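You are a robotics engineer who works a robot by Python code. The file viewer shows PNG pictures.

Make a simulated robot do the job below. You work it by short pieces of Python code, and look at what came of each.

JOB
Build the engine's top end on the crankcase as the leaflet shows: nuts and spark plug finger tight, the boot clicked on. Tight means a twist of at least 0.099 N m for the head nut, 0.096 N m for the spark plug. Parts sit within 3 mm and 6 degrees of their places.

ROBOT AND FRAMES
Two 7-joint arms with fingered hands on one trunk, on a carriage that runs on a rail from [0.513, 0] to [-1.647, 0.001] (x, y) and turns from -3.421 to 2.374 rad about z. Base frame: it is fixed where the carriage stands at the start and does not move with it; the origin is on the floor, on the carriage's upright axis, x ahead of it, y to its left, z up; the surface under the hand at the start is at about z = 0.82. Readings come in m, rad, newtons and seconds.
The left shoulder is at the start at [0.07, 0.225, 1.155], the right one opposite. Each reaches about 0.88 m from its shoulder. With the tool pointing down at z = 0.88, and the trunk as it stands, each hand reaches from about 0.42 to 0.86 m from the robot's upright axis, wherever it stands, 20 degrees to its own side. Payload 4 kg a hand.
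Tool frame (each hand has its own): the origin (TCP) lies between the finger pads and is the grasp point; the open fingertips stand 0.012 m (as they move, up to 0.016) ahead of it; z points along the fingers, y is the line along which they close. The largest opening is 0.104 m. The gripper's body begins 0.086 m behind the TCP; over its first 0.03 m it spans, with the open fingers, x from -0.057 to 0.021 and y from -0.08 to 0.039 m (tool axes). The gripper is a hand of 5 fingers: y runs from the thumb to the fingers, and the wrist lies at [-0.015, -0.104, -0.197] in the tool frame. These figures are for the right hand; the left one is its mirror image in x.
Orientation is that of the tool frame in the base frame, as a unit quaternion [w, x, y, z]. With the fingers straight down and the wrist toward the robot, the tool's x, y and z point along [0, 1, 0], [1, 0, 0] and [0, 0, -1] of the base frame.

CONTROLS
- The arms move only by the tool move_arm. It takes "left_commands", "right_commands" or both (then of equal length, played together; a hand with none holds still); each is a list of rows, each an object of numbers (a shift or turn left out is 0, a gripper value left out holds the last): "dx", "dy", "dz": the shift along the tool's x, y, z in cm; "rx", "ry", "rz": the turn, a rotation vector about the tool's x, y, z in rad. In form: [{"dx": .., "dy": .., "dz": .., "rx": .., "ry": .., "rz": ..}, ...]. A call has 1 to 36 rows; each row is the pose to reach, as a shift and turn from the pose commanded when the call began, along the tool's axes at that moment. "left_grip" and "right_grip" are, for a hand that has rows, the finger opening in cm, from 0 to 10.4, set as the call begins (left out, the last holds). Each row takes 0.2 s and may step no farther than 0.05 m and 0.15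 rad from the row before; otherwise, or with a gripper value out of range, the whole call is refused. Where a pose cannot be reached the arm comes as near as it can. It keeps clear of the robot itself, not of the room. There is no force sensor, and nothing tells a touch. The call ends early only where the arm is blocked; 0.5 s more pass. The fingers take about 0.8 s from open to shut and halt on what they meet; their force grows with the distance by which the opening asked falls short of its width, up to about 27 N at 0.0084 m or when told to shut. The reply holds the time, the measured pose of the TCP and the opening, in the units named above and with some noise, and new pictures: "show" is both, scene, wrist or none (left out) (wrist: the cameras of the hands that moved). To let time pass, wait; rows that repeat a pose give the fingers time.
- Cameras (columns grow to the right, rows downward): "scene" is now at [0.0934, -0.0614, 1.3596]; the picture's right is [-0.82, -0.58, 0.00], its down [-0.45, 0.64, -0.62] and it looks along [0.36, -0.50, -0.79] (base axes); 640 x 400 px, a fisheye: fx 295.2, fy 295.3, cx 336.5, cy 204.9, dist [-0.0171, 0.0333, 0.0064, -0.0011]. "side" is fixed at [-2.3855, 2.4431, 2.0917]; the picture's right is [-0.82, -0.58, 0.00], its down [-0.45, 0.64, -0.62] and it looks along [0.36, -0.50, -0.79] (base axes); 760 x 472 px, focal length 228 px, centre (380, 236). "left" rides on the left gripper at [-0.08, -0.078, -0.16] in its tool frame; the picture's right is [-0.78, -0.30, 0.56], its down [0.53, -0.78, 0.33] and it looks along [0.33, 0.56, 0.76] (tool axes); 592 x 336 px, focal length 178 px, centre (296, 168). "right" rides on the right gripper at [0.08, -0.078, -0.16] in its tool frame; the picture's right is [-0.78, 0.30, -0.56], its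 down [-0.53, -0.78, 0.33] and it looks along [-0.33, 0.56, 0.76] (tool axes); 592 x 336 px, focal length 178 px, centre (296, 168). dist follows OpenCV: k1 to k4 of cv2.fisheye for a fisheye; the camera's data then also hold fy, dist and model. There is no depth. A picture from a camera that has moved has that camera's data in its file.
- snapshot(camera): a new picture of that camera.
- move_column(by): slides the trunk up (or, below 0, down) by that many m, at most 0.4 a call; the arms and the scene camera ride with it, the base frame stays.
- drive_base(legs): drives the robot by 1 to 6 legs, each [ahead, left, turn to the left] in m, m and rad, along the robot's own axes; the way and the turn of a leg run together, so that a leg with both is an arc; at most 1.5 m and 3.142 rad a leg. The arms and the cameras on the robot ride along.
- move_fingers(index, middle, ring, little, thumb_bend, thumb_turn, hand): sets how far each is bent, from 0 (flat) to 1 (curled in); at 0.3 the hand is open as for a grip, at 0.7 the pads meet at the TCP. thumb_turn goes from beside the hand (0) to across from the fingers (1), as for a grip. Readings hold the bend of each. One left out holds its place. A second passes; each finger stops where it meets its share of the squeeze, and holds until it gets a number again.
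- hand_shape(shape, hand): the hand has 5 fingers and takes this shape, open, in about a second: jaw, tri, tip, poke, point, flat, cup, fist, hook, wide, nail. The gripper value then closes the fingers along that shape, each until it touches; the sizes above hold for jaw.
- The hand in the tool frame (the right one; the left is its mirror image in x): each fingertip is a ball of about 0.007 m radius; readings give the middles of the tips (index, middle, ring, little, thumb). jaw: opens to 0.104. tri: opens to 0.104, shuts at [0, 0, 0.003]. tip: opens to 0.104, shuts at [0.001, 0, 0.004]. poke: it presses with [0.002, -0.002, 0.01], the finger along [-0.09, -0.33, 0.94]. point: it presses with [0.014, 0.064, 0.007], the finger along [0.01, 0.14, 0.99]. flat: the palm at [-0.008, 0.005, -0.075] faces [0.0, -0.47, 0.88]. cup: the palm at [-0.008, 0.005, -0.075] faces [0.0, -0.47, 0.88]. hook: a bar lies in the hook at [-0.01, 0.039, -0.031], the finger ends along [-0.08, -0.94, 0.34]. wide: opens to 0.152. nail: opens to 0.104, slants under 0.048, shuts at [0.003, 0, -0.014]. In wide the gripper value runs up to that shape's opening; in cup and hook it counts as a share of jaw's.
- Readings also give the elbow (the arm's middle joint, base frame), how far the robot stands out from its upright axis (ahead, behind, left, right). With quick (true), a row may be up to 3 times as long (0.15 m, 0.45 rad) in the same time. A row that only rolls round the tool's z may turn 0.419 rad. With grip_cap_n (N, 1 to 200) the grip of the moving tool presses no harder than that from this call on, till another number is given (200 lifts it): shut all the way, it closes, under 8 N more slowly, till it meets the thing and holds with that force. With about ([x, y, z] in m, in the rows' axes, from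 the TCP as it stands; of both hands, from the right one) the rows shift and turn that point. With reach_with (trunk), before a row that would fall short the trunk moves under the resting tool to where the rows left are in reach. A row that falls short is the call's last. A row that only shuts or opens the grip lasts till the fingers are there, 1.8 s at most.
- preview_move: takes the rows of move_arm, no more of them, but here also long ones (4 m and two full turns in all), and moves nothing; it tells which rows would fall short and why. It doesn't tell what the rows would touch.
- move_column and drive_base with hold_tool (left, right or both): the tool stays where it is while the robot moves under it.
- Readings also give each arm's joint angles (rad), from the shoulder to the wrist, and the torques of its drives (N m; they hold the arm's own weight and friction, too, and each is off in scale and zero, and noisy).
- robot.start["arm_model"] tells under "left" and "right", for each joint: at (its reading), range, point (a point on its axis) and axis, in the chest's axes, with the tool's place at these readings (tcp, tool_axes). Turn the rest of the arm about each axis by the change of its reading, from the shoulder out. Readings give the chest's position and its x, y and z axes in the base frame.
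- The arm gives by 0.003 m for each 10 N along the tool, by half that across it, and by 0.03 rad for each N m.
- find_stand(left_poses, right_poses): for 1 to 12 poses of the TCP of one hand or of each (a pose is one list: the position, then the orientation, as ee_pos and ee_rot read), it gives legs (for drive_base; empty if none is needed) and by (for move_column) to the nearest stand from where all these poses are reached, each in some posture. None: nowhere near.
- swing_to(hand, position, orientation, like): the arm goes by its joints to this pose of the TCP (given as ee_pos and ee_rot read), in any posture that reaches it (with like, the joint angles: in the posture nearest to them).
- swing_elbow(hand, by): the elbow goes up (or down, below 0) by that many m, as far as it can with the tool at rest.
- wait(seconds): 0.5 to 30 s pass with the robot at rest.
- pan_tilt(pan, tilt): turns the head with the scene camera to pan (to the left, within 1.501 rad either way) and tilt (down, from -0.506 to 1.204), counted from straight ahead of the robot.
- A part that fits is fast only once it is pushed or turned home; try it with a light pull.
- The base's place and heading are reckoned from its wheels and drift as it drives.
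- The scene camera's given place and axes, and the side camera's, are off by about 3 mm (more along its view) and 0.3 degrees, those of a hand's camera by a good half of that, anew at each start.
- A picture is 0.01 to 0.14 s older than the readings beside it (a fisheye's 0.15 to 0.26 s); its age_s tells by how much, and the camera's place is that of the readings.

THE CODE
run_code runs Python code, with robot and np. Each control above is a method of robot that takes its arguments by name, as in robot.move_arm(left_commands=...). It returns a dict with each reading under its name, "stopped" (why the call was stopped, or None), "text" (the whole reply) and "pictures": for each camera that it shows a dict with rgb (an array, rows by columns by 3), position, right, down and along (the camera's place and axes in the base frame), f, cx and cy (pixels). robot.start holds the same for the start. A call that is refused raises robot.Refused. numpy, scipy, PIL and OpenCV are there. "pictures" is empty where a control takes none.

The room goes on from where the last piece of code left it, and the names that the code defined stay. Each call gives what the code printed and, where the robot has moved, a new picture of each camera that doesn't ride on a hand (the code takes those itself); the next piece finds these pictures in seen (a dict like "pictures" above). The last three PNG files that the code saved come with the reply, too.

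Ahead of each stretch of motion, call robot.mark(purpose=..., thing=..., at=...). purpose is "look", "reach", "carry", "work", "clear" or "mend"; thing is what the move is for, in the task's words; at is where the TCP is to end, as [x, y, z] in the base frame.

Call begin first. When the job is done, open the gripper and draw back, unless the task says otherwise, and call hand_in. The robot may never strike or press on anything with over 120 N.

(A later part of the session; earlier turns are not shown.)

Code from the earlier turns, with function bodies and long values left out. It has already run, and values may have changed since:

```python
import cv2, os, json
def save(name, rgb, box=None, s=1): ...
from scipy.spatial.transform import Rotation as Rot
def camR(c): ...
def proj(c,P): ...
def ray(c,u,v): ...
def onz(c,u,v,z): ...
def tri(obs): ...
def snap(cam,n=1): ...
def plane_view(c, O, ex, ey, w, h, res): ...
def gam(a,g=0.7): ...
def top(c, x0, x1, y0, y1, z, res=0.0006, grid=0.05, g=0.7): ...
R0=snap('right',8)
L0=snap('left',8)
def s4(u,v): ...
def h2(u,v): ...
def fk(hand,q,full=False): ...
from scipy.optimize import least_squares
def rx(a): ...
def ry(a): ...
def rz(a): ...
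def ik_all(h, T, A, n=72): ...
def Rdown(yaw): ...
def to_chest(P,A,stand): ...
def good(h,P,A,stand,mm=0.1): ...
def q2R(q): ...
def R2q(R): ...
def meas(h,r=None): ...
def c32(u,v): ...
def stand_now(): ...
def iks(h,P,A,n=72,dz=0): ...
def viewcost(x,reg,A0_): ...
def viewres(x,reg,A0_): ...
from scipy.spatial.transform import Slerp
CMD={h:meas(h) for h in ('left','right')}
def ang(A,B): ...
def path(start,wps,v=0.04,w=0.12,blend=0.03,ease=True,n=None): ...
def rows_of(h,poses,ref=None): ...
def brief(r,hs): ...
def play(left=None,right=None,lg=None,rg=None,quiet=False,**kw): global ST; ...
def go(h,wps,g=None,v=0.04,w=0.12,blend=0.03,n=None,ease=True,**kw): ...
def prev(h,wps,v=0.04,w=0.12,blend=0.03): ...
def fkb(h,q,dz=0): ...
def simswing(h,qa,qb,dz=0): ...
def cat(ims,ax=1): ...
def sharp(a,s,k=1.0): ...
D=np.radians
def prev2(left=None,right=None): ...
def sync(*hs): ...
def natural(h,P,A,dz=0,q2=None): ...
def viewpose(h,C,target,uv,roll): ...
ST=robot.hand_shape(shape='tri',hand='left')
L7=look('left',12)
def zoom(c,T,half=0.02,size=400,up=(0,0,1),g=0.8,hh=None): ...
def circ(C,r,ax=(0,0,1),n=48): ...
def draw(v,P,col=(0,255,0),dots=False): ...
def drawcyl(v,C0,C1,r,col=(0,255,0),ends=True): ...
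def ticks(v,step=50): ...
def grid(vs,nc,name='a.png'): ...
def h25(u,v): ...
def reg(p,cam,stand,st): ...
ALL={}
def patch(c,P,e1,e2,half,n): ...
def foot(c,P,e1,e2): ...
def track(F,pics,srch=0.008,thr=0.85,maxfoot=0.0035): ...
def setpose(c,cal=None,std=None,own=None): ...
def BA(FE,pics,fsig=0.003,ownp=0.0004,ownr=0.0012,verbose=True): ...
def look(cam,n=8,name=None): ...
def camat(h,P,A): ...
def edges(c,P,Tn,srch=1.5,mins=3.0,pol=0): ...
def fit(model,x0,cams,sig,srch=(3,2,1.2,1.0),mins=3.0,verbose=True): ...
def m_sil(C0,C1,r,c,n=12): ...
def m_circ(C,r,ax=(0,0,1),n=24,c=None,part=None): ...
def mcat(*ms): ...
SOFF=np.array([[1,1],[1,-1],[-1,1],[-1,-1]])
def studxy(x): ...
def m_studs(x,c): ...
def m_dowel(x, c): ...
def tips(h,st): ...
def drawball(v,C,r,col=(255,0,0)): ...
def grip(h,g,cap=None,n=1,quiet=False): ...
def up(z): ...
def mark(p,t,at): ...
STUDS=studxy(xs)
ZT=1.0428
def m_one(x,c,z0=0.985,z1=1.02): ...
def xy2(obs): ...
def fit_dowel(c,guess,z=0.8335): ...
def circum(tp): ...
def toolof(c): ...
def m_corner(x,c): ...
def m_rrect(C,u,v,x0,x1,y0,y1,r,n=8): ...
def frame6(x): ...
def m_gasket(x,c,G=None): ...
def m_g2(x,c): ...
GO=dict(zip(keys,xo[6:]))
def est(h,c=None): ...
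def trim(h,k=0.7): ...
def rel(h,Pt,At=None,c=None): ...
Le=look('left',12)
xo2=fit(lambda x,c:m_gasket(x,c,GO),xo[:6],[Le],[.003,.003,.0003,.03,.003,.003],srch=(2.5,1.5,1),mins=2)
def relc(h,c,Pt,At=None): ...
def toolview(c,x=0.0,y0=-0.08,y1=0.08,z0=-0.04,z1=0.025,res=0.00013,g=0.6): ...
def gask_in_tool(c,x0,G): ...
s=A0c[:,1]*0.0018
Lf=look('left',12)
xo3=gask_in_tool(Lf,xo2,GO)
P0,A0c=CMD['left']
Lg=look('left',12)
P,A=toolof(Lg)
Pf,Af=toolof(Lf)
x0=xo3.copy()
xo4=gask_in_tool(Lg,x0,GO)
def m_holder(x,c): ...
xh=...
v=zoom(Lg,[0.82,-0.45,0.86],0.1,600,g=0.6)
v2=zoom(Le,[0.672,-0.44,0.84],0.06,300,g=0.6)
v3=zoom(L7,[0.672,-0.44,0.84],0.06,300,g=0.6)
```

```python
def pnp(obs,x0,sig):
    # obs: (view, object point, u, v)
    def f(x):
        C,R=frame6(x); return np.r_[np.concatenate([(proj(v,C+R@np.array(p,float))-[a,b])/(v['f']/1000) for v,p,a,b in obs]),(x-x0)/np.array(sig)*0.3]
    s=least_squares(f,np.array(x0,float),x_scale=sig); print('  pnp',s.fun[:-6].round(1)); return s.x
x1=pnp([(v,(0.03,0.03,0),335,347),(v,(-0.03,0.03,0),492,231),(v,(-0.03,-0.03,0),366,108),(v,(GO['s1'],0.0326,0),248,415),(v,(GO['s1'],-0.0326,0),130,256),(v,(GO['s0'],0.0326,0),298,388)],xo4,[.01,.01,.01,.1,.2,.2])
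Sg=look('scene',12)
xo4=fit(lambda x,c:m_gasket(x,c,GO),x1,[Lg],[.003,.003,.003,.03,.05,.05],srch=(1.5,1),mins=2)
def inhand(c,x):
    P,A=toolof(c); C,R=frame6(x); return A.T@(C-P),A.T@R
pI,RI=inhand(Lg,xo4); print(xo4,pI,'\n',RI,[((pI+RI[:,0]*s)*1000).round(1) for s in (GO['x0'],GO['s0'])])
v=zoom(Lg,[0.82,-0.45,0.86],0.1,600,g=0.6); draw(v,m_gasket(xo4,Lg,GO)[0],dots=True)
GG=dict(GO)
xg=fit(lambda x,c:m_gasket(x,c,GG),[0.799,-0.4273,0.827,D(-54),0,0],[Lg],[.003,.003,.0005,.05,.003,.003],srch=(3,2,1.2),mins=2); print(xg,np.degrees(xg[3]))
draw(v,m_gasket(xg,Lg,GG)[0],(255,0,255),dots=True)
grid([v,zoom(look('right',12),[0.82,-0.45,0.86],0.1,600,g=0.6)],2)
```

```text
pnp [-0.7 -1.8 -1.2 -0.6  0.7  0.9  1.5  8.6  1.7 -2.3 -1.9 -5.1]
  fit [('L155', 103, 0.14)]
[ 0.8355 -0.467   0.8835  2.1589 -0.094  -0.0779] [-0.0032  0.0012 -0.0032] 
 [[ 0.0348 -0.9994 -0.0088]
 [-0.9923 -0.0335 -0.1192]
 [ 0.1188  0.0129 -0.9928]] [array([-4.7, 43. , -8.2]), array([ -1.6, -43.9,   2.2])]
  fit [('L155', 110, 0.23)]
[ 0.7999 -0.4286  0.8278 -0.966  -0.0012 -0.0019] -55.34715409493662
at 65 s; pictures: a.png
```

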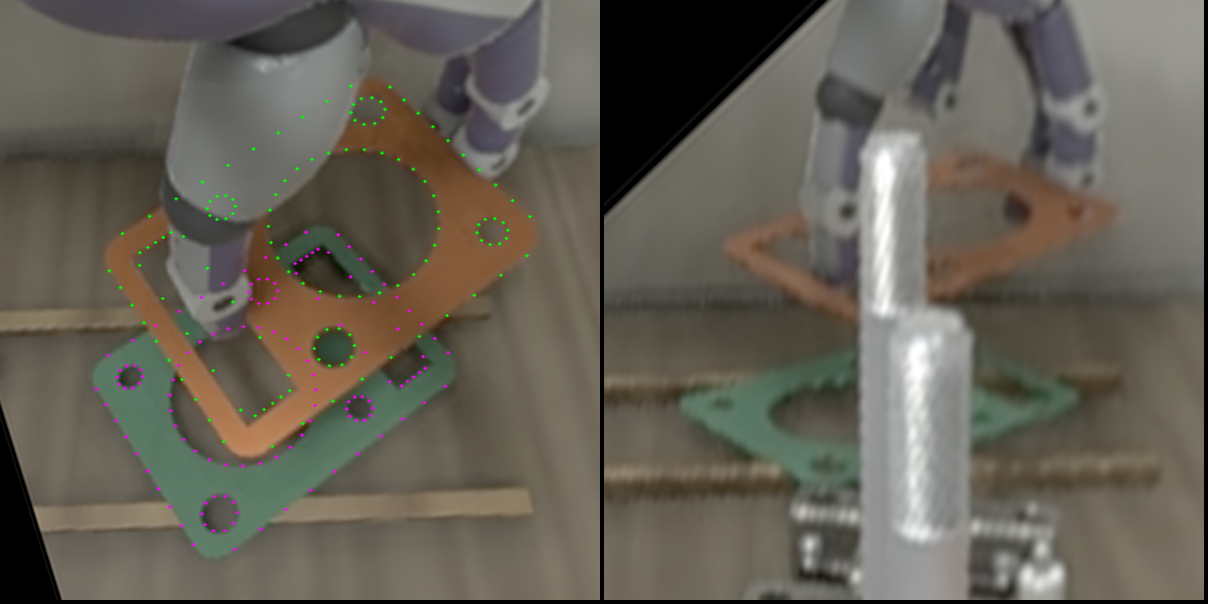

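```python
def tool_for(C,R,pI,RI):
    A=R@RI.T; return np.asarray(C)-A@pI,A
Rt=rz(xh[3]+np.pi/2); Ct=np.r_[xh[:2],0.8455]-Rt[:,0]*0.003
Pt,At=tool_for(Ct,Rt,pI,RI); print(Pt,At, (Pt+np.array(ST['left_fingertips'])@At.T))
trim('left',0.6)
go('left',[(Pt+[0.03,0,0.045],Slerp([0,1],Rot.from_matrix([CMD['left'][1],At]))(0.85).as_matrix()),(Pt+up(0.02),At)],v=0.025,w=0.09,blend=0.02)
Lg=look('left',12); P,A=toolof(Lg)
def x_of(C,R):
    n=R[:,2]; ax=np.cross([0,0,1],n); s=np.linalg.norm(ax); rv=ax/max(s,1e-12)*np.arctan2(s,n[2]); Z=Rot.from_rotvec(rv).as_matrix().T@R
    return np.r_[C,np.arctan2(Z[1,0],Z[0,0]),rv[:2]]
xo5=fit(lambda x,c:m_gasket(x,c,GO),x_of(P+A@pI,A@RI),[Lg],[.003,.003,.003,.03,.05,.05],srch=(2.5,1.5,1),mins=2); print(xo5)
pI,RI=inhand(Lg,xo5); print(pI,RI,ST['left_fingertips'])
v=zoom(Lg,Ct+up(0.01),0.08,600,g=0.6); draw(v,m_gasket(xo5,Lg,GO)[0],dots=True); draw(v,m_holder(xh,Lg)[0],(255,0,255),dots=True)
grid([v],2)
```

```text
[ 0.6737 -0.4423  0.8425] [[ 0.9777 -0.2095  0.0164]
 [-0.21   -0.9705  0.1183]
 [-0.0088 -0.1192 -0.9928]] [[ 0.6562 -0.4829  0.8324]
 [ 0.6743 -0.4834  0.8337]
 [ 0.699  -0.4499  0.9079]
 [ 0.7105 -0.4533  0.9116]
 [ 0.6836 -0.396   0.8451]]
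t 68.1 stopped: None chest [0.2693, -0.0003, 1.3254]
  left [ 0.6728 -0.4442  0.8615] err mm [-0.9 -1.9 -1. ] deg [0.07 0.43 0.22] gap 0.0765 q [0.733, 1.293, -1.381, 1.758, 0.92, -0.524, 0.515] 
    tq [8.21, 10.01, 8.53, 1.94, -0.1, 0.96, 0.02] elb [0.8204, -0.1276, 1.2455]
  fit [('L158', 103, 0.18)]
[ 0.6694 -0.4455  0.8633  1.3345 -0.0137 -0.0254]
[-0.0033  0.0014 -0.0028] [[ 0.0276 -0.9988 -0.0405]
 [-0.9917 -0.0222 -0.127 ]
 [ 0.1259  0.0437 -0.9911]] [[-0.0088, 0.0447, 0.0044], [0.0093, 0.0408, 0.0038], [0.0258, -0.0057, -0.0655], [0.0377, -0.0052, -0.0693], [-0.0001, -0.0467, 0.0034]]
at 68 s; pictures: scene, side, a.png
```

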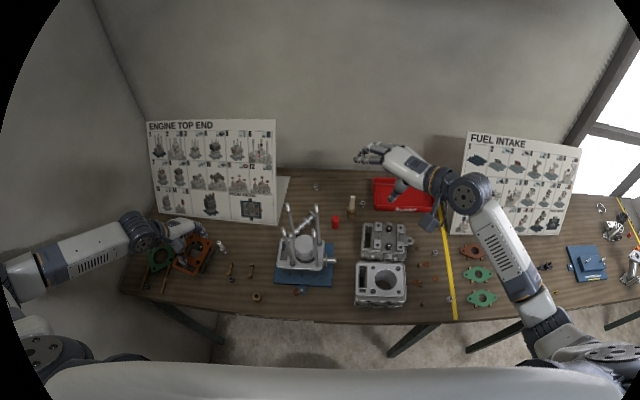

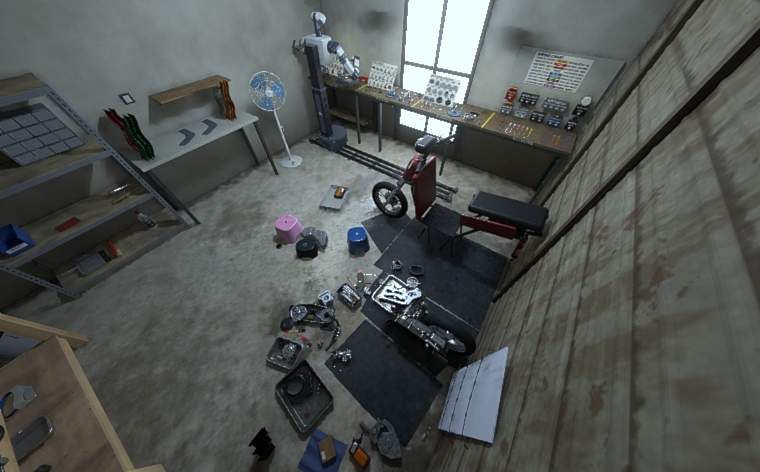

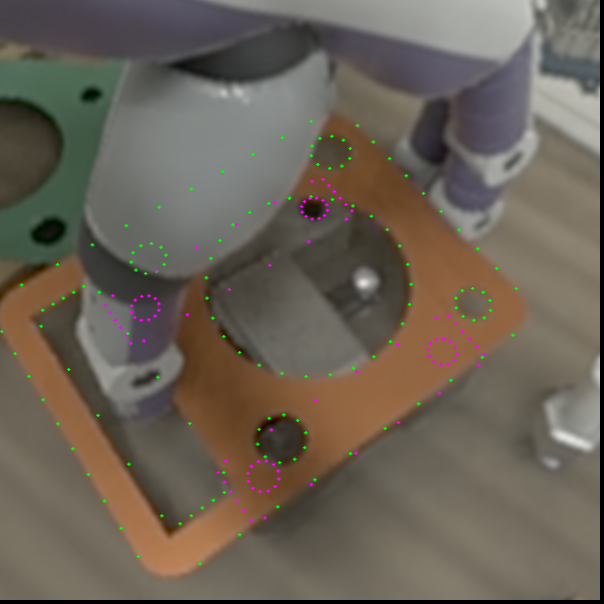

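```python
Pt,At=tool_for(Ct,Rt,pI,RI)
t=relc('left',Lg,Pt,At)
go('left',[t],v=0.006)
mark('clear','head gasket',t[0]+up(0.04))
play(left=[CMD['left']]*3,lg=9.1)
P0,A0c=CMD['left']
play(left=[(P0+up(z),A0c) for z in (0.003,0.008,0.016,0.028,0.04,0.048)])
Lh=look('left',12)
xo6=fit(lambda x,c:m_gasket(x,c,GO),x_of(Ct,Rt),[Lh],[.003,.003,.003,.05,.05,.05],srch=(3,2.5,1.5,1),mins=2); print(xo6,np.degrees(xo6[3:]))
v=zoom(Lh,Ct,0.08,600,g=0.6); draw(v,m_gasket(xo6,Lh,GO)[0],dots=True)
v2=zoom(Lg,xg[:3]+[0.01,-0.01,0],0.08,600,g=0.6); draw(v2,m_gasket(xg,Lg,GG)[0],(255,0,255),dots=True)
grid([v,v2],2)
for yaw in (-40,-20,0):
  for P in ([0.405,-0.45,1.06],[0.357,-0.45,1.0]):
    o=iks('left',np.array(P),Rdown(D(yaw))); o=o[(o[:,5]<0.3)&(np.abs(o[:,4])<2.2)&(np.abs(o[:,2])<2.0)&(o[:,0]>-0.8)]
    print(yaw,P,len(o)); print(o[::max(1,len(o)//3)].round(2))
```

```text
t 69.5 stopped: None chest [0.2693, -0.0004, 1.3253]
  left [ 0.6746 -0.4409  0.843 ] err mm [ 0.1 -1.1 -1.6] deg [-0.27  0.01  0.06] gap 0.0783 q [0.714, 1.272, -1.4, 1.707, 0.965, -0.469, 0.461] 
    tq [8.09, 9.33, 7.92, 1.31, -0.09, 0.98, 0.0] elb [0.8213, -0.129, 1.2395]
t 71.0 stopped: None chest [0.2692, -0.0004, 1.3253]
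  left [ 0.6733 -0.4413  0.8426] err mm [-1.2 -1.5 -2. ] deg [-0.27  0.01  0.06] gap 0.0923 q [0.716, 1.269, -1.4, 1.703, 0.967, -0.471, 0.457] 
    tq [8.5, 9.78, 7.78, 1.29, -0.04, 0.88, -0.05] elb [0.8213, -0.129, 1.2395]
t 72.6 stopped: None chest [0.2691, -0.0003, 1.3253]
  left [ 0.6735 -0.4394  0.8919] err mm [-1.   0.4 -0.7] deg [-0.28 -0.11  0.17] gap 0.0923 q [0.766, 1.354, -1.36, 1.822, 1.03, -0.559, 0.436] 
    tq [8.45, 8.89, 7.95, 1.08, 0.04, 0.82, -0.06] elb [0.8258, -0.1121, 1.2607]
  fit [('L159', 114, 0.14)]
[ 0.6719 -0.44    0.8412  1.32   -0.0097  0.0007] [75.6284 -0.5572  0.0412]
-40 [0.405, -0.45, 1.06] 6
[[ 0.22 -0.4  -0.37  2.13 -1.   -1.96  0.61  0.36 -0.15  1.03  0.  ]
 [ 1.52  0.49 -1.74  2.13  1.02 -1.94  2.44  0.65 -0.36  1.31  0.07]
 [ 1.68  0.45 -1.91  2.13  1.12 -1.8   2.51  0.64 -0.37  1.35  0.21]]
-40 [0.357, -0.45, 1.0] 7
[[ 0.11 -0.38 -0.47  1.98 -0.97 -1.86  0.85  0.36 -0.12  1.02  0.02]
 [ 0.18 -0.26 -0.55  1.98 -0.85 -1.98  0.95  0.4  -0.14  1.01  0.03]
 [ 1.41  0.33 -1.82  1.98  0.94 -1.9   2.51  0.6  -0.38  1.27  0.11]
 [ 1.55  0.28 -1.96  1.98  1.05 -1.77  2.6   0.59 -0.39  1.31  0.23]]
-20 [0.405, -0.45, 1.06] 3
[[ 1.58  0.41 -1.79  2.    1.25 -1.97  2.76  0.62 -0.38  1.32  0.03]
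 [ 1.65  0.39 -1.87  2.    1.31 -1.9   2.78  0.62 -0.38  1.35  0.11]
 [ 1.72  0.36 -1.95  2.    1.36 -1.83  2.8   0.61 -0.38  1.37  0.18]]
-20 [0.357, -0.45, 1.0] 4
[[ 1.4   0.26 -1.78  1.85  1.12 -1.98  2.79  0.58 -0.39  1.26  0.02]
 [ 1.47  0.24 -1.85  1.85  1.19 -1.92  2.82  0.57 -0.39  1.29  0.09]
 [ 1.53  0.22 -1.93  1.85  1.24 -1.85  2.85  0.57 -0.39  1.31  0.15]
 [ 1.6   0.2  -1.99  1.85  1.3  -1.78  2.87  0.56 -0.4   1.33  0.14]]
0 [0.405, -0.45, 1.06] 0
[]
0 [0.357, -0.45, 1.0] 0
[]
at 73 s; pictures: scene, side, a.png
```

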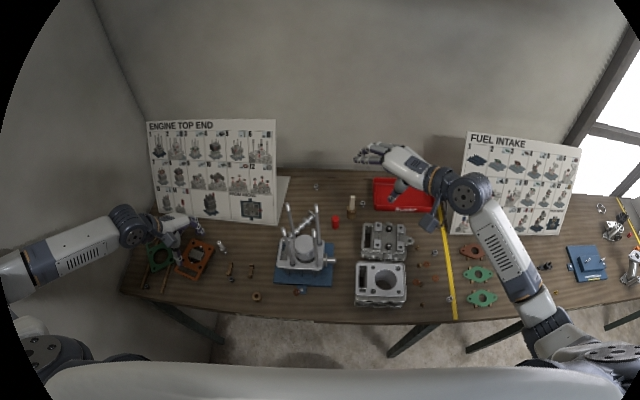

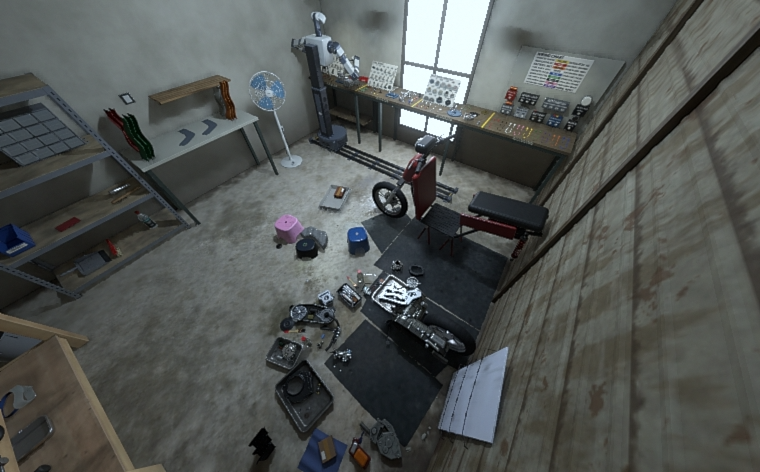

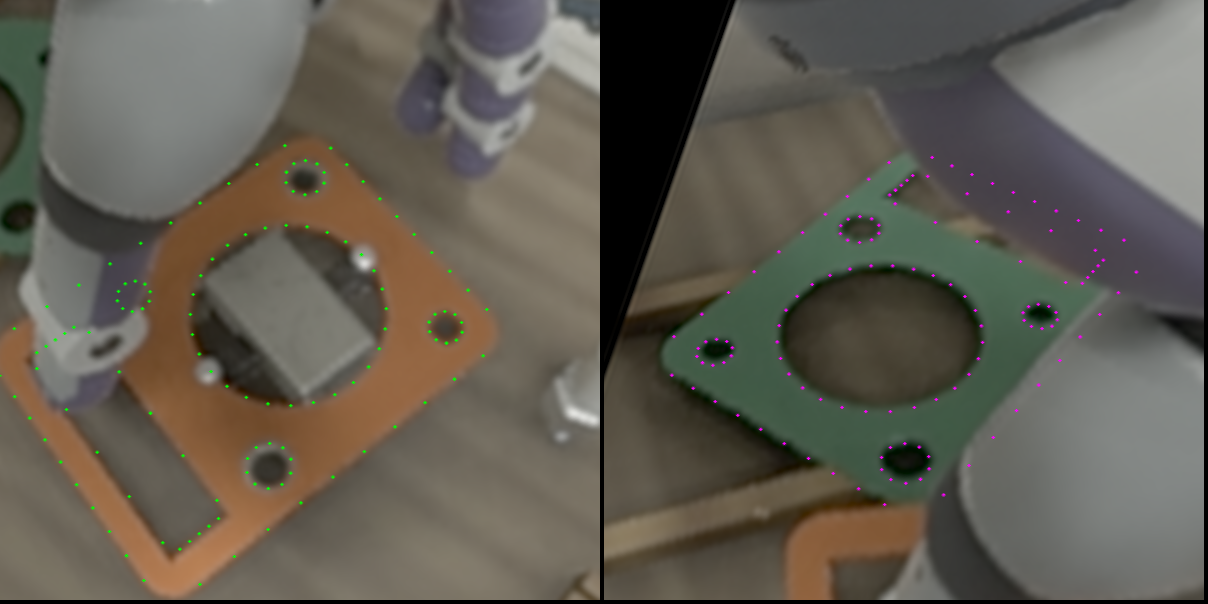

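```python
Lg1=ALL['L155']
ims=[]
for c in (Le,Lg1):
    im=top(c,0.73,0.90,-0.54,-0.35,0.8268,0.0003,grid=0.02,g=0.65); ims.append(np.array(im))
grid(ims,2)
keys2=list(GO)
x=fit(lambda x,c:m_gasket(x[:6],c,dict(zip(keys2,x[6:]))),np.r_[xg,list(GO.values())],[Lg1,Lg,Le,Lh],[.003,.003,.003,.05,.002,.002]+[.001]*9,srch=(2,1.2,1),mins=2); print(x[:6],np.degrees(x[3]),x[6:])
xg=x[:6]; GG=dict(zip(keys2,x[6:]))
o=natural('left',np.array([0.835,-0.435,0.832]),Rdown(0)); print(o[::4].round(2))
```

```text
fit [('L155', 102, 0.32), ('L158', 104, 0.35), ('L150', 98, 0.24), ('L159', 115, 0.2)]
[ 0.7996 -0.4282  0.829  -0.9637 -0.0001  0.0005] -55.21524549359138 [-0.0422  0.07    0.0416  0.0262  0.0451  0.0622  0.033   0.0057  0.004 ]
[[ 1.04 -0.25  1.78  1.45 -1.26 -0.58  0.31  0.44 -0.35  1.15  0.15]
 [ 0.81 -0.26  1.45  1.45 -1.11 -0.8   0.45  0.44 -0.31  1.1   0.14]
 [ 0.58 -0.2   1.13  1.45 -0.95 -1.01  0.61  0.46 -0.26  1.05  0.21]
 [ 0.4  -0.07  0.84  1.45 -0.78 -1.19  0.78  0.49 -0.21  1.02  0.33]
 [ 0.25  0.1   0.57  1.45 -0.58 -1.34  0.97  0.55 -0.16  1.    0.5 ]
 [ 0.15  0.3   0.32  1.45 -0.36 -1.45  1.19  0.61 -0.13  1.01  0.56]
 [ 0.1   0.52  0.08  1.45 -0.13 -1.5   1.42  0.67 -0.11  1.04  0.5 ]
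 [ 0.12  0.75 -0.2   1.45  0.11 -1.51  1.66  0.73 -0.1   1.08  0.5 ]
 [ 0.25  0.95 -0.57  1.45  0.35 -1.45  1.89  0.77 -0.12  1.13  0.56]
 [ 0.57  1.11 -1.12  1.45  0.57 -1.35  2.11  0.8  -0.15  1.19  0.66]]
at 73 s; pictures: a.png
```

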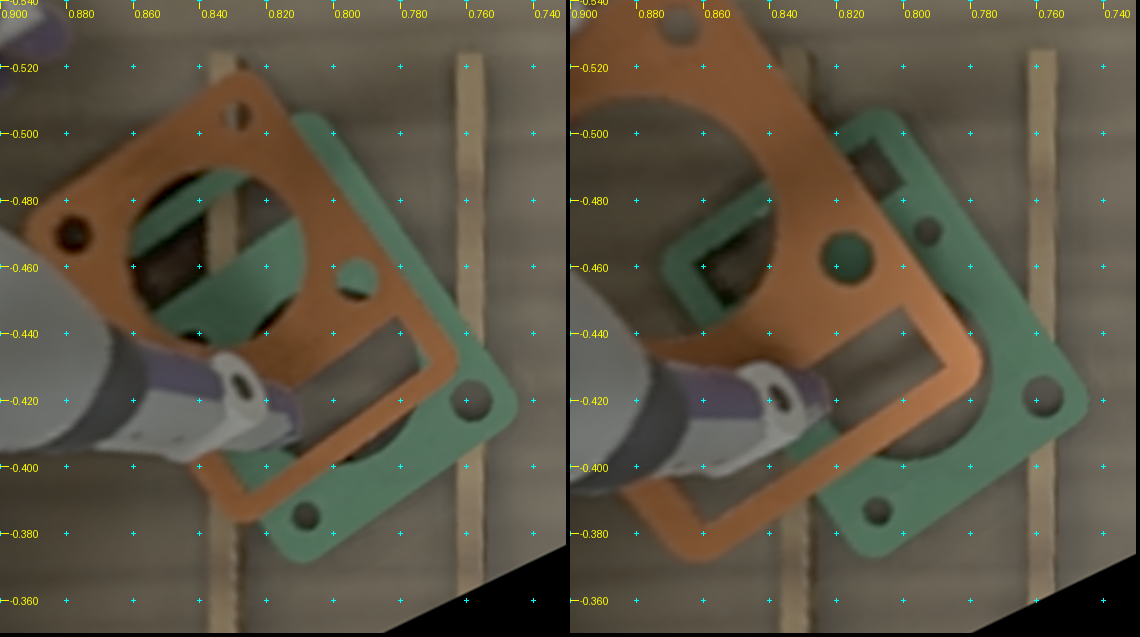

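```python
Ag=Rdown(D(-45)); Cg=xg[:3]; Pg=np.r_[(Cg+Ag[:,1]*0.0487)[:2],0.8325]
mark('reach','base gasket',Pg)
go('left',[(Pg+[-0.04,0.005,0.05],Rdown(D(-58))),(Pg+up(0.028),Ag)],g=5.8,v=0.035,blend=0.025)
Le=look('left',12); print(ST['left_fingertips'])
xg2=fit(lambda x,c:m_gasket(x,c,GG),xg,[Le],[.003,.003,.0005,.03,.003,.003],srch=(3,2,1.2,1),mins=2); print(xg2)
Pg=np.r_[(xg2[:3]+Ag[:,1]*0.0487)[:2],0.8325]
t=relc('left',Le,Pg,Ag)
go('left',[(t[0]+up(0.015),t[1]),t],v=0.01,blend=0.005)
play(left=[CMD['left']]*2,lg=4.3,grip_cap_n=4)
Lf=look('left',12); print(ST['left_fingertips'],toolof(Lf)[0])
xg3=fit(lambda x,c:m_gasket(x,c,GG),xg2,[Lf],[.003,.003,.003,.03,.03,.03],srch=(3,2,1.2,1),mins=2); print(xg3,inhand(Lf,xg3))
vs=[]
for c,x in ((Le,xg2),(Lf,xg3)):
    v=zoom(c,[0.815,-0.445,0.83],0.075,560,g=0.6); draw(v,m_gasket(x,c,GG)[0],(255,0,255),dots=True); vs.append(v)
grid(vs,2)
```

```text
t 75.0 stopped: None chest [0.2693, -0.0006, 1.3254]
  left [ 0.8326 -0.4647  0.8597] err mm [-1.4 -2.1 -0.8] deg [-0.04  0.11 -0.08] gap 0.0584 q [0.579, 1.286, -1.183, 1.562, 0.501, -0.817, 1.555] 
    tq [7.92, 11.76, 7.83, 0.53, -0.52, 0.32, -0.05] elb [0.82, -0.1174, 1.2343]
[[-0.0086, 0.036, 0.0038], [0.0084, 0.0364, 0.0044], [0.0256, -0.0074, -0.055], [0.0366, -0.0079, -0.0618], [-0.0003, -0.0372, 0.003]]
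  fit [('L160', 124, 0.2)]
[ 0.7993 -0.4298  0.829  -0.9615  0.0007 -0.0018]
t 76.2 stopped: None chest [0.2692, -0.0003, 1.3255]
  left [ 0.8332 -0.4639  0.8342] err mm [-3.3 -0.4  1.8] deg [-0.02  0.12  0.1 ] gap 0.0584 q [0.588, 1.239, -1.241, 1.489, 0.457, -0.768, 1.599] 
    tq [8.25, 11.97, 7.49, 0.74, -0.49, 0.19, 0.0] elb [0.8126, -0.1245, 1.2233]
t 77.5 stopped: None chest [0.2691, -0.0004, 1.3255]
  left [ 0.8331 -0.464   0.8344] err mm [-3.4 -0.5  2. ] deg [-0.02  0.12  0.1 ] gap 0.0409 q [0.588, 1.239, -1.241, 1.489, 0.457, -0.77, 1.599] 
    tq [8.67, 12.21, 7.65, 0.5, -0.38, 0.24, -0.04] elb [0.8126, -0.1245, 1.2233]
[[-0.0088, 0.0251, 0.0038], [0.0089, 0.0275, 0.0034], [0.0253, -0.0068, -0.0598], [0.0358, -0.0064, -0.0657], [0.0, -0.0287, 0.0027]] [ 0.8323 -0.4626  0.8333]
  fit [('L161', 82, 0.35)]
[ 0.7959 -0.4294  0.8307 -0.8942  0.0515 -0.0402] (array([-0.0024, -0.0492,  0.0026]), array([[-0.1055,  0.9923, -0.0653],
       [ 0.9943,  0.1062,  0.0079],
       [ 0.0148, -0.0641, -0.9978]]))
at 78 s; pictures: scene, side, a.png
```

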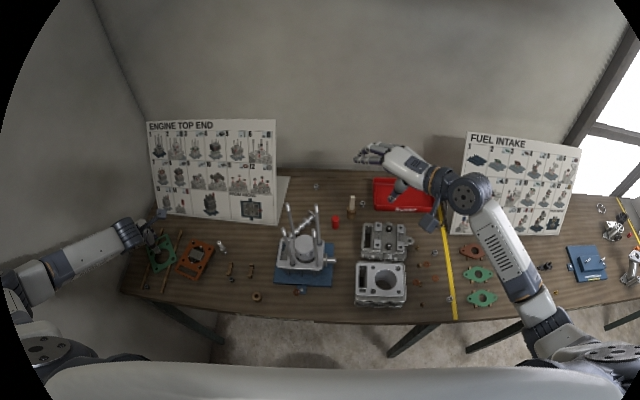

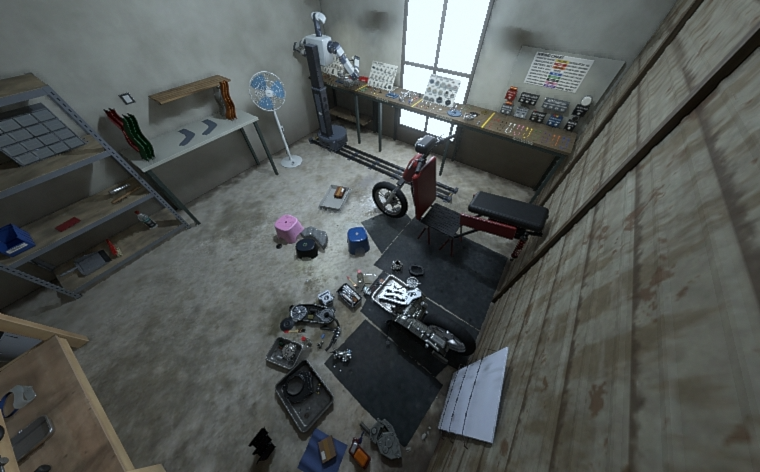

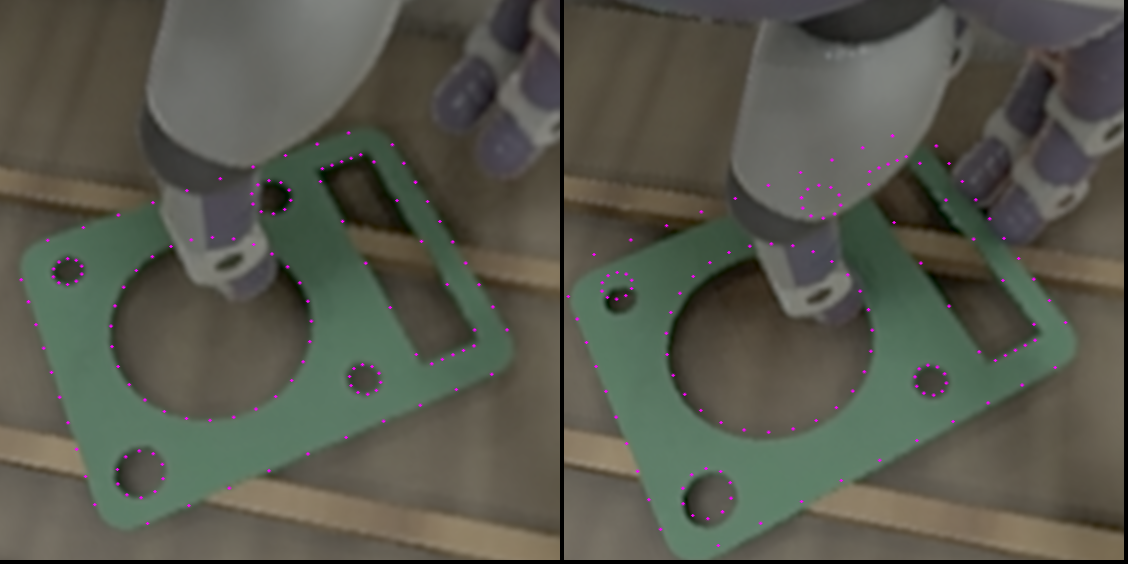

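```python
P,A=est('left',Lf); At=Rdown(D(-2)); Pt=np.array([0.837,-0.434,P[2]+0.0005])
t=rel('left',Pt,At,Lf)
mark('work','base gasket: turn it square on its rails',Pt)
go('left',[t],v=0.02,w=0.1)
play(left=[CMD['left']]*2,lg=6.0,quiet=True)
Lf=look('left',12); P,A=toolof(Lf)
def gfit(c,x0,G,sig=[.003,.003,.0005,.05,.003,.003],span=0.006,dth=0.1):
    """coarse search, then edge fit"""
    best=None; g=cv2.GaussianBlur(np.asarray(c['rgb'],np.float32),(0,0),0.8)
    gx=cv2.Sobel(g,cv2.CV_32F,1,0); gy=cv2.Sobel(g,cv2.CV_32F,0,1); M=np.minimum(np.sqrt((gx**2+gy**2).sum(2)),120)
    mod=G if callable(G) else (lambda x,c:m_gasket(x,c,G))
    for th in np.linspace(-dth,dth,7):
        x=np.array(x0,float); x[3]+=th; Pm=mod(x,c)[0]
        for dx in np.arange(-span,span+1e-6,0.001):
            dy=np.arange(-span,span+1e-6,0.001); uv=proj(c,Pm[None]+np.stack([dx+0*dy,dy,0*dy],1)[:,None]).astype(np.float32)
            s=cv2.remap(M,uv[...,0],uv[...,1],cv2.INTER_LINEAR).sum(1); j=np.argmax(s)
            if best is None or s[j]>best[0]: xx=x.copy(); xx[0]+=dx; xx[1]+=dy[j]; best=(s[j],xx)
    return fit(mod,best[1],[c],sig,srch=(2,1.2,1),mins=2)
xg4=gfit(Lf,np.r_[(P-A[:,1]*0.049)[:2],0.829,D(-8),0,0],GG); print(xg4,np.degrees(xg4[3]))
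v=zoom(Lf,[0.805,-0.43,0.83],0.085,560,g=0.6); draw(v,m_gasket(xg4,Lf,GG)[0],(255,0,255),dots=True); grid([v],1)
```

```text
t 79.9 stopped: None chest [0.2691, -0.0004, 1.3255]
  left [ 0.8406 -0.4343  0.833 ] err mm [-0.3  0.   0.1] deg [ 0.04 -0.24  0.28] gap 0.0409 q [0.571, 1.115, -1.119, 1.45, 0.555, -1.323, 2.08] 
    tq [9.77, 10.78, 6.99, 1.07, -0.65, -0.15, -0.06] elb [0.8013, -0.1501, 1.1936]
  fit [('L162', 114, 0.25)]
[ 0.7883 -0.4371  0.8295 -0.0863  0.0031 -0.0007] -4.942832047249309
at 81 s; pictures: scene, side, a.png
```

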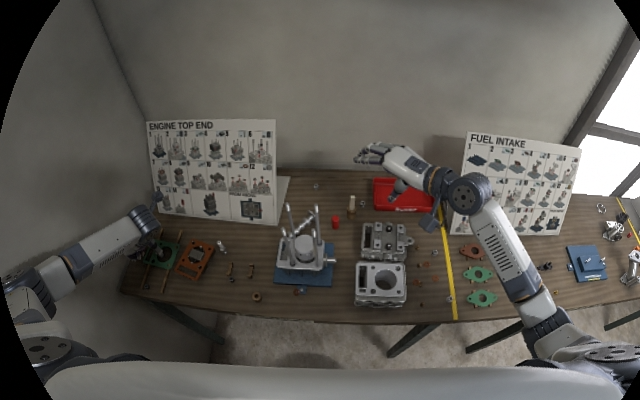

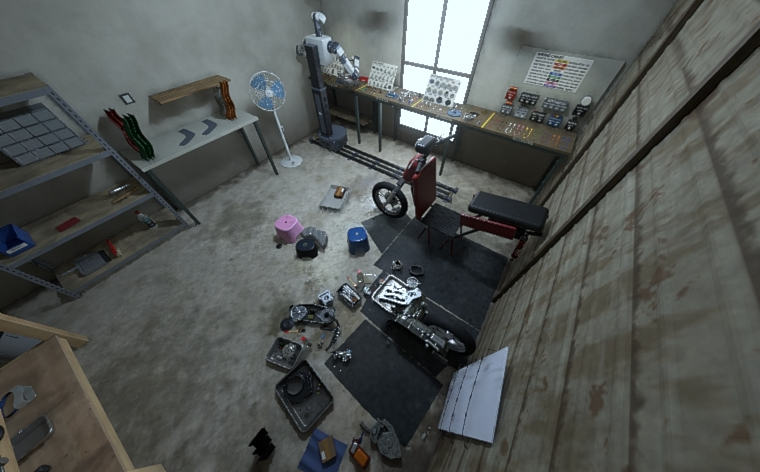

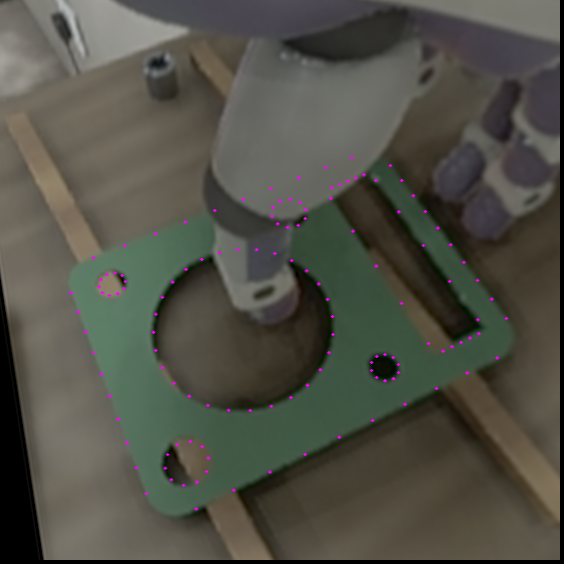

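```python
trim('left',0.5)
Cg,Rg=frame6(xg4); Ag=Rdown(xg4[3]-np.pi/2); Pg=np.r_[(Cg+Rg[:,0]*0.009)[:2],0.8325]
mark('reach','base gasket',Pg)
P0,A0c=CMD['left']
pl=path(CMD['left'],[(P0+up(0.022),A0c)],v=0.012,ease=False)
play(left=pl,quiet=True)
go('left',[(Pg+up(0.035),Rdown(D(-50))),(Pg+up(0.025),Ag)],g=9.8,v=0.03,w=0.2*0.7,blend=0.02)
Le=look('left',12); print(ST['left_fingertips'])
xg5=gfit(Le,xg4,GG,span=0.004,dth=0.03); print(xg5,np.degrees(xg5[3]))
Cg,Rg=frame6(xg5); Ag=Rdown(xg5[3]-np.pi/2); Pg=np.r_[(Cg+Rg[:,0]*0.009)[:2],0.8322]
t=relc('left',Le,Pg,Ag)
go('left',[(t[0]+up(0.013),t[1]),t],v=0.009,blend=0.005)
Lf=look('left',12); print(toolof(Lf)[0],Pg)
x=gfit(Lf,xg5,GG,span=0.004,dth=0.03); print(inhand(Lf,x))
v=zoom(Lf,[0.80,-0.435,0.83],0.085,560,g=0.6); draw(v,m_gasket(x,Lf,GG)[0],(255,0,255),dots=True); grid([v],1)
```

```text
t 85.1 stopped: None chest [0.2686, -0.0005, 1.3271]
  left [ 0.7977 -0.4384  0.8566] err mm [ 0.5 -0.6 -0.9] deg [-0.34  0.01  0.01] gap 0.0964 q [0.784, 1.407, -1.545, 1.524, 1.311, -0.166, 0.173] 
    tq [7.38, 11.41, 7.54, -0.15, 0.08, 0.96, -0.03] elb [0.8328, -0.1016, 1.2735]
[[-0.0087, 0.0564, 0.0036], [0.0095, 0.0558, 0.0049], [0.0256, -0.0066, -0.0551], [0.0369, -0.0081, -0.0619], [0.0006, -0.0576, 0.0027]]
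  fit [('L163', 99, 0.21)]
[ 0.7897 -0.4343  0.8294 -0.0948  0.0008  0.0014] -5.431914410569243
t 86.2 stopped: None chest [0.2686, -0.0007, 1.3271]
  left [ 0.7961 -0.4354  0.8331] err mm [0.1 0.1 0.1] deg [-0.08  0.01  0.21] gap 0.0964 q [0.759, 1.36, -1.562, 1.47, 1.346, -0.134, 0.131] 
    tq [6.97, 10.98, 7.18, -0.41, -0.04, 1.0, 0.01] elb [0.8254, -0.113, 1.262]
[ 0.7956 -0.4346  0.8333] [ 0.7986 -0.4352  0.8322]
  fit [('L164', 95, 0.28)]
(array([-0.0077,  0.0004,  0.0037]), array([[ 1.    ,  0.0001,  0.0025],
       [ 0.0002, -1.    , -0.0093],
       [ 0.0025,  0.0093, -1.    ]]))
at 86 s; pictures: scene, side, a.png
```

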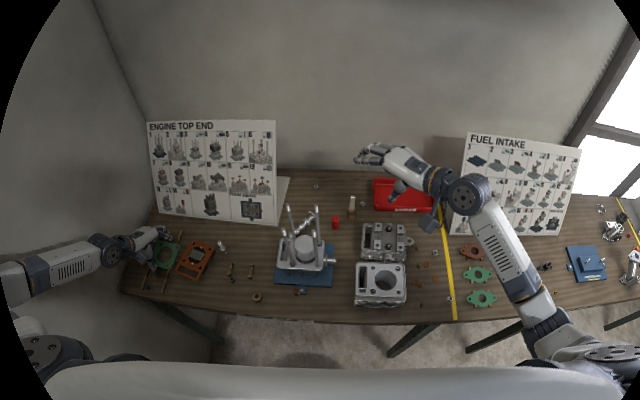

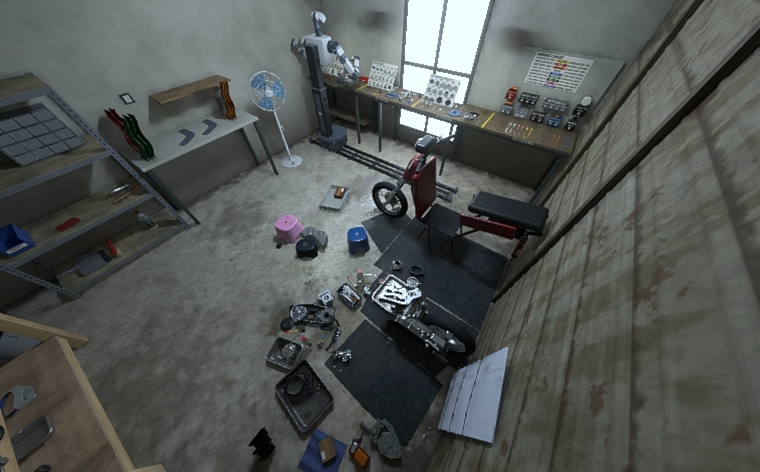

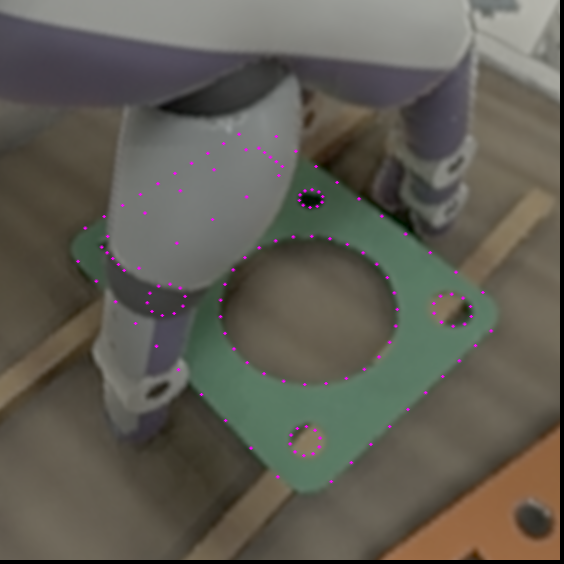

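```python
P0,A0c=CMD['left']
play(left=[(P0-up(0.001),A0c)]*3,lg=7.9,grip_cap_n=6,quiet=True)
print(ST['left_finger_gap'],ST['left_fingertips'])
mark('carry','base gasket',[0.364,-0.45,1.02])
P0,A0c=CMD['left']
play(left=[(P0+up(z),A0c) for z in (0.002,0.006,0.013,0.022,0.03)])
Lg=look('left',12); print(ST['left_fingertips'])
P,A=toolof(Lg); pI,RI=inhand(Lf,x)
xg6=gfit(Lg,x_of(P+A@pI,A@RI),GG,sig=[.003,.003,.003,.05,.06,.06],span=0.004,dth=0.03)
xg6=fit(lambda x,c:m_gasket(x,c,GG),xg6,[Lg],[.003,.003,.003,.05,.06,.06],srch=(2,1.5,1),mins=2)
pI,RI=inhand(Lg,xg6); print(xg6,pI,'\n',RI)
v=zoom(Lg,xg6[:3]+[0.01,0,0],0.085,560,g=0.6); draw(v,m_gasket(xg6,Lg,GG)[0],(255,0,255),dots=True); grid([v],1)
ENG=np.array([0.3568,-0.4498,0])
Pt,At=tool_for(ENG+up(1.055),np.eye(3),pI,RI); print(natural('left',Pt,At)[::3].round(2))
```

```text
0.0834 [[-0.0093, 0.0481, 0.0041], [0.0089, 0.0485, 0.0041], [0.0257, -0.0072, -0.0575], [0.0359, -0.0076, -0.0651], [-0.0001, -0.0471, 0.004]]
t 88.8 stopped: None chest [0.2686, -0.0005, 1.3271]
  left [ 0.7956 -0.4369  0.8631] err mm [-0.4 -1.4  1.1] deg [0.15 0.   0.09] gap 0.0817 q [0.782, 1.415, -1.531, 1.543, 1.319, -0.192, 0.159] 
    tq [7.56, 10.43, 7.58, -0.1, 0.14, 1.07, -0.07] elb [0.8327, -0.0984, 1.2785]
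[[-0.0084, 0.0479, 0.0037], [0.0091, 0.0485, 0.0039], [0.0252, -0.0044, -0.063], [0.0368, -0.0061, -0.0694], [-0.0004, -0.0476, 0.0029]]
  fit [('L165', 97, 0.21)]
  fit [('L165', 95, 0.17)]
[ 0.788  -0.4341  0.859  -0.1139 -0.0298  0.0265] [-0.0077 -0.0011  0.0019] 
 [[ 0.9995  0.0207  0.0239]
 [ 0.0217 -0.999  -0.0399]
 [ 0.0231  0.0403 -0.9989]]
[[ 0.16 -0.4  -0.29  2.24 -0.5  -1.85 -0.07  0.36 -0.14  1.02  0.01]
 [ 0.24 -0.18 -0.39  2.24 -0.33 -1.94  0.17  0.43 -0.16  1.01  0.06]
 [ 0.34  0.03 -0.51  2.24 -0.13 -2.    0.42  0.5  -0.19  1.01  0.01]
 [ 0.47  0.22 -0.65  2.24  0.09 -2.    0.69  0.56 -0.23  1.04  0.  ]
 [ 0.63  0.39 -0.83  2.24  0.29 -1.96  0.95  0.62 -0.26  1.08  0.05]
 [ 0.84  0.52 -1.05  2.24  0.47 -1.87  1.18  0.66 -0.29  1.13  0.14]
 [ 1.09  0.61 -1.31  2.24  0.62 -1.74  1.39  0.68 -0.31  1.2   0.27]
 [ 1.37  0.64 -1.6   2.24  0.74 -1.59  1.58  0.69 -0.33  1.27  0.27]]
at 89 s; pictures: scene, side, a.png
```

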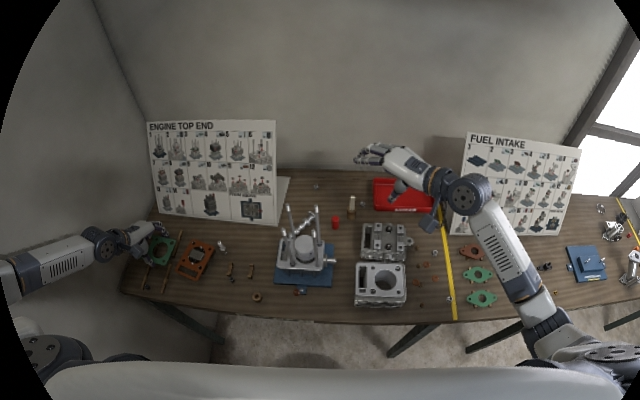

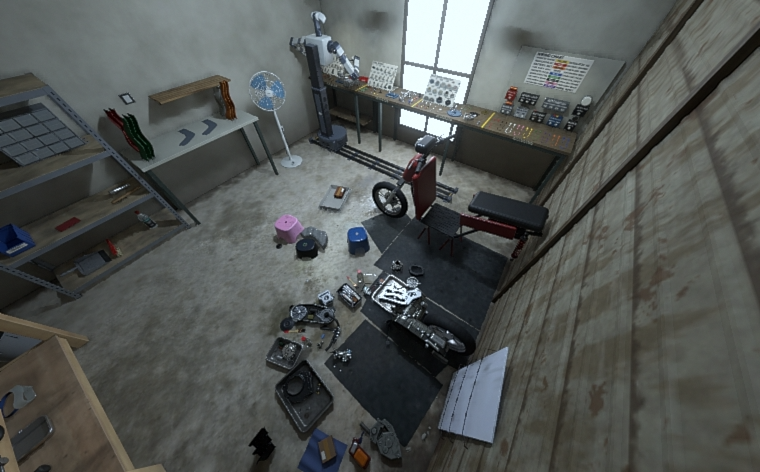

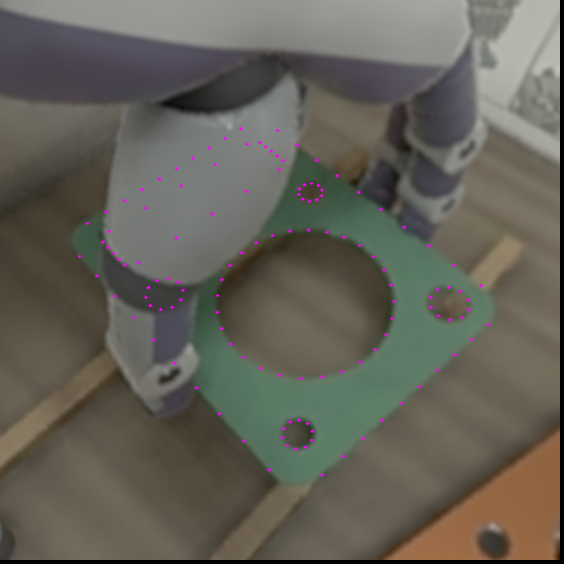

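```python
Pt,At=tool_for(ENG+up(1.054),np.eye(3),pI,RI)
r=go('left',[(np.array([0.53,-0.47,1.075]),At),(Pt+up(0.012),At),(Pt,At)],v=0.03,blend=0.03)
Lg=look('left',16); Rg_=look('right',16); print(ST['left_fingertips'])
P,A=toolof(Lg)
sg6=[.003,.003,.003,.05,.06,.06]
xg7=fit(lambda x,c:m_gasket(x,c,GG),x_of(P+A@pI,A@RI),[Lg],sg6,srch=(2.5,2,1.5,1),mins=2); print(xg7)
vs=[]
for c in (Lg,Rg_):
    v=zoom(c,ENG+up(1.04),0.075,640,g=0.7); draw(v,m_gasket(xg7,c,GG)[0],(255,0,255),dots=True)
    for p in STUDS: drawcyl(v,[*p,0.96],[*p,ZT],0.004,(255,255,0),ends=False); draw(v,circ([*p,ZT+0.001],0.003,n=12),(255,255,0),True)
    vs.append(v)
grid(vs,2)
```

```text
t 93.1 stopped: None chest [0.2705, -0.0013, 1.3257]
  left [ 0.3642 -0.4522  1.0552] err mm [-0.3 -1.4 -0.9] deg [-0.35  0.32 -0.41] gap 0.0816 q [1.162, 0.621, -1.391, 2.232, 0.656, -1.689, 1.445] 
    tq [12.7, 1.38, 7.69, 1.96, -0.72, 0.39, -0.03] elb [0.6859, -0.3177, 1.2151]
[[-0.0084, 0.0479, 0.0037], [0.0092, 0.0457, 0.0023], [0.0249, -0.0052, -0.0644], [0.0366, -0.0061, -0.0705], [-0.0004, -0.0476, 0.0029]]
  fit [('L166', 94, 0.31)]
[ 0.3563 -0.4506  1.05   -0.0185 -0.0117 -0.044 ]
at 93 s; pictures: scene, side, a.png
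```

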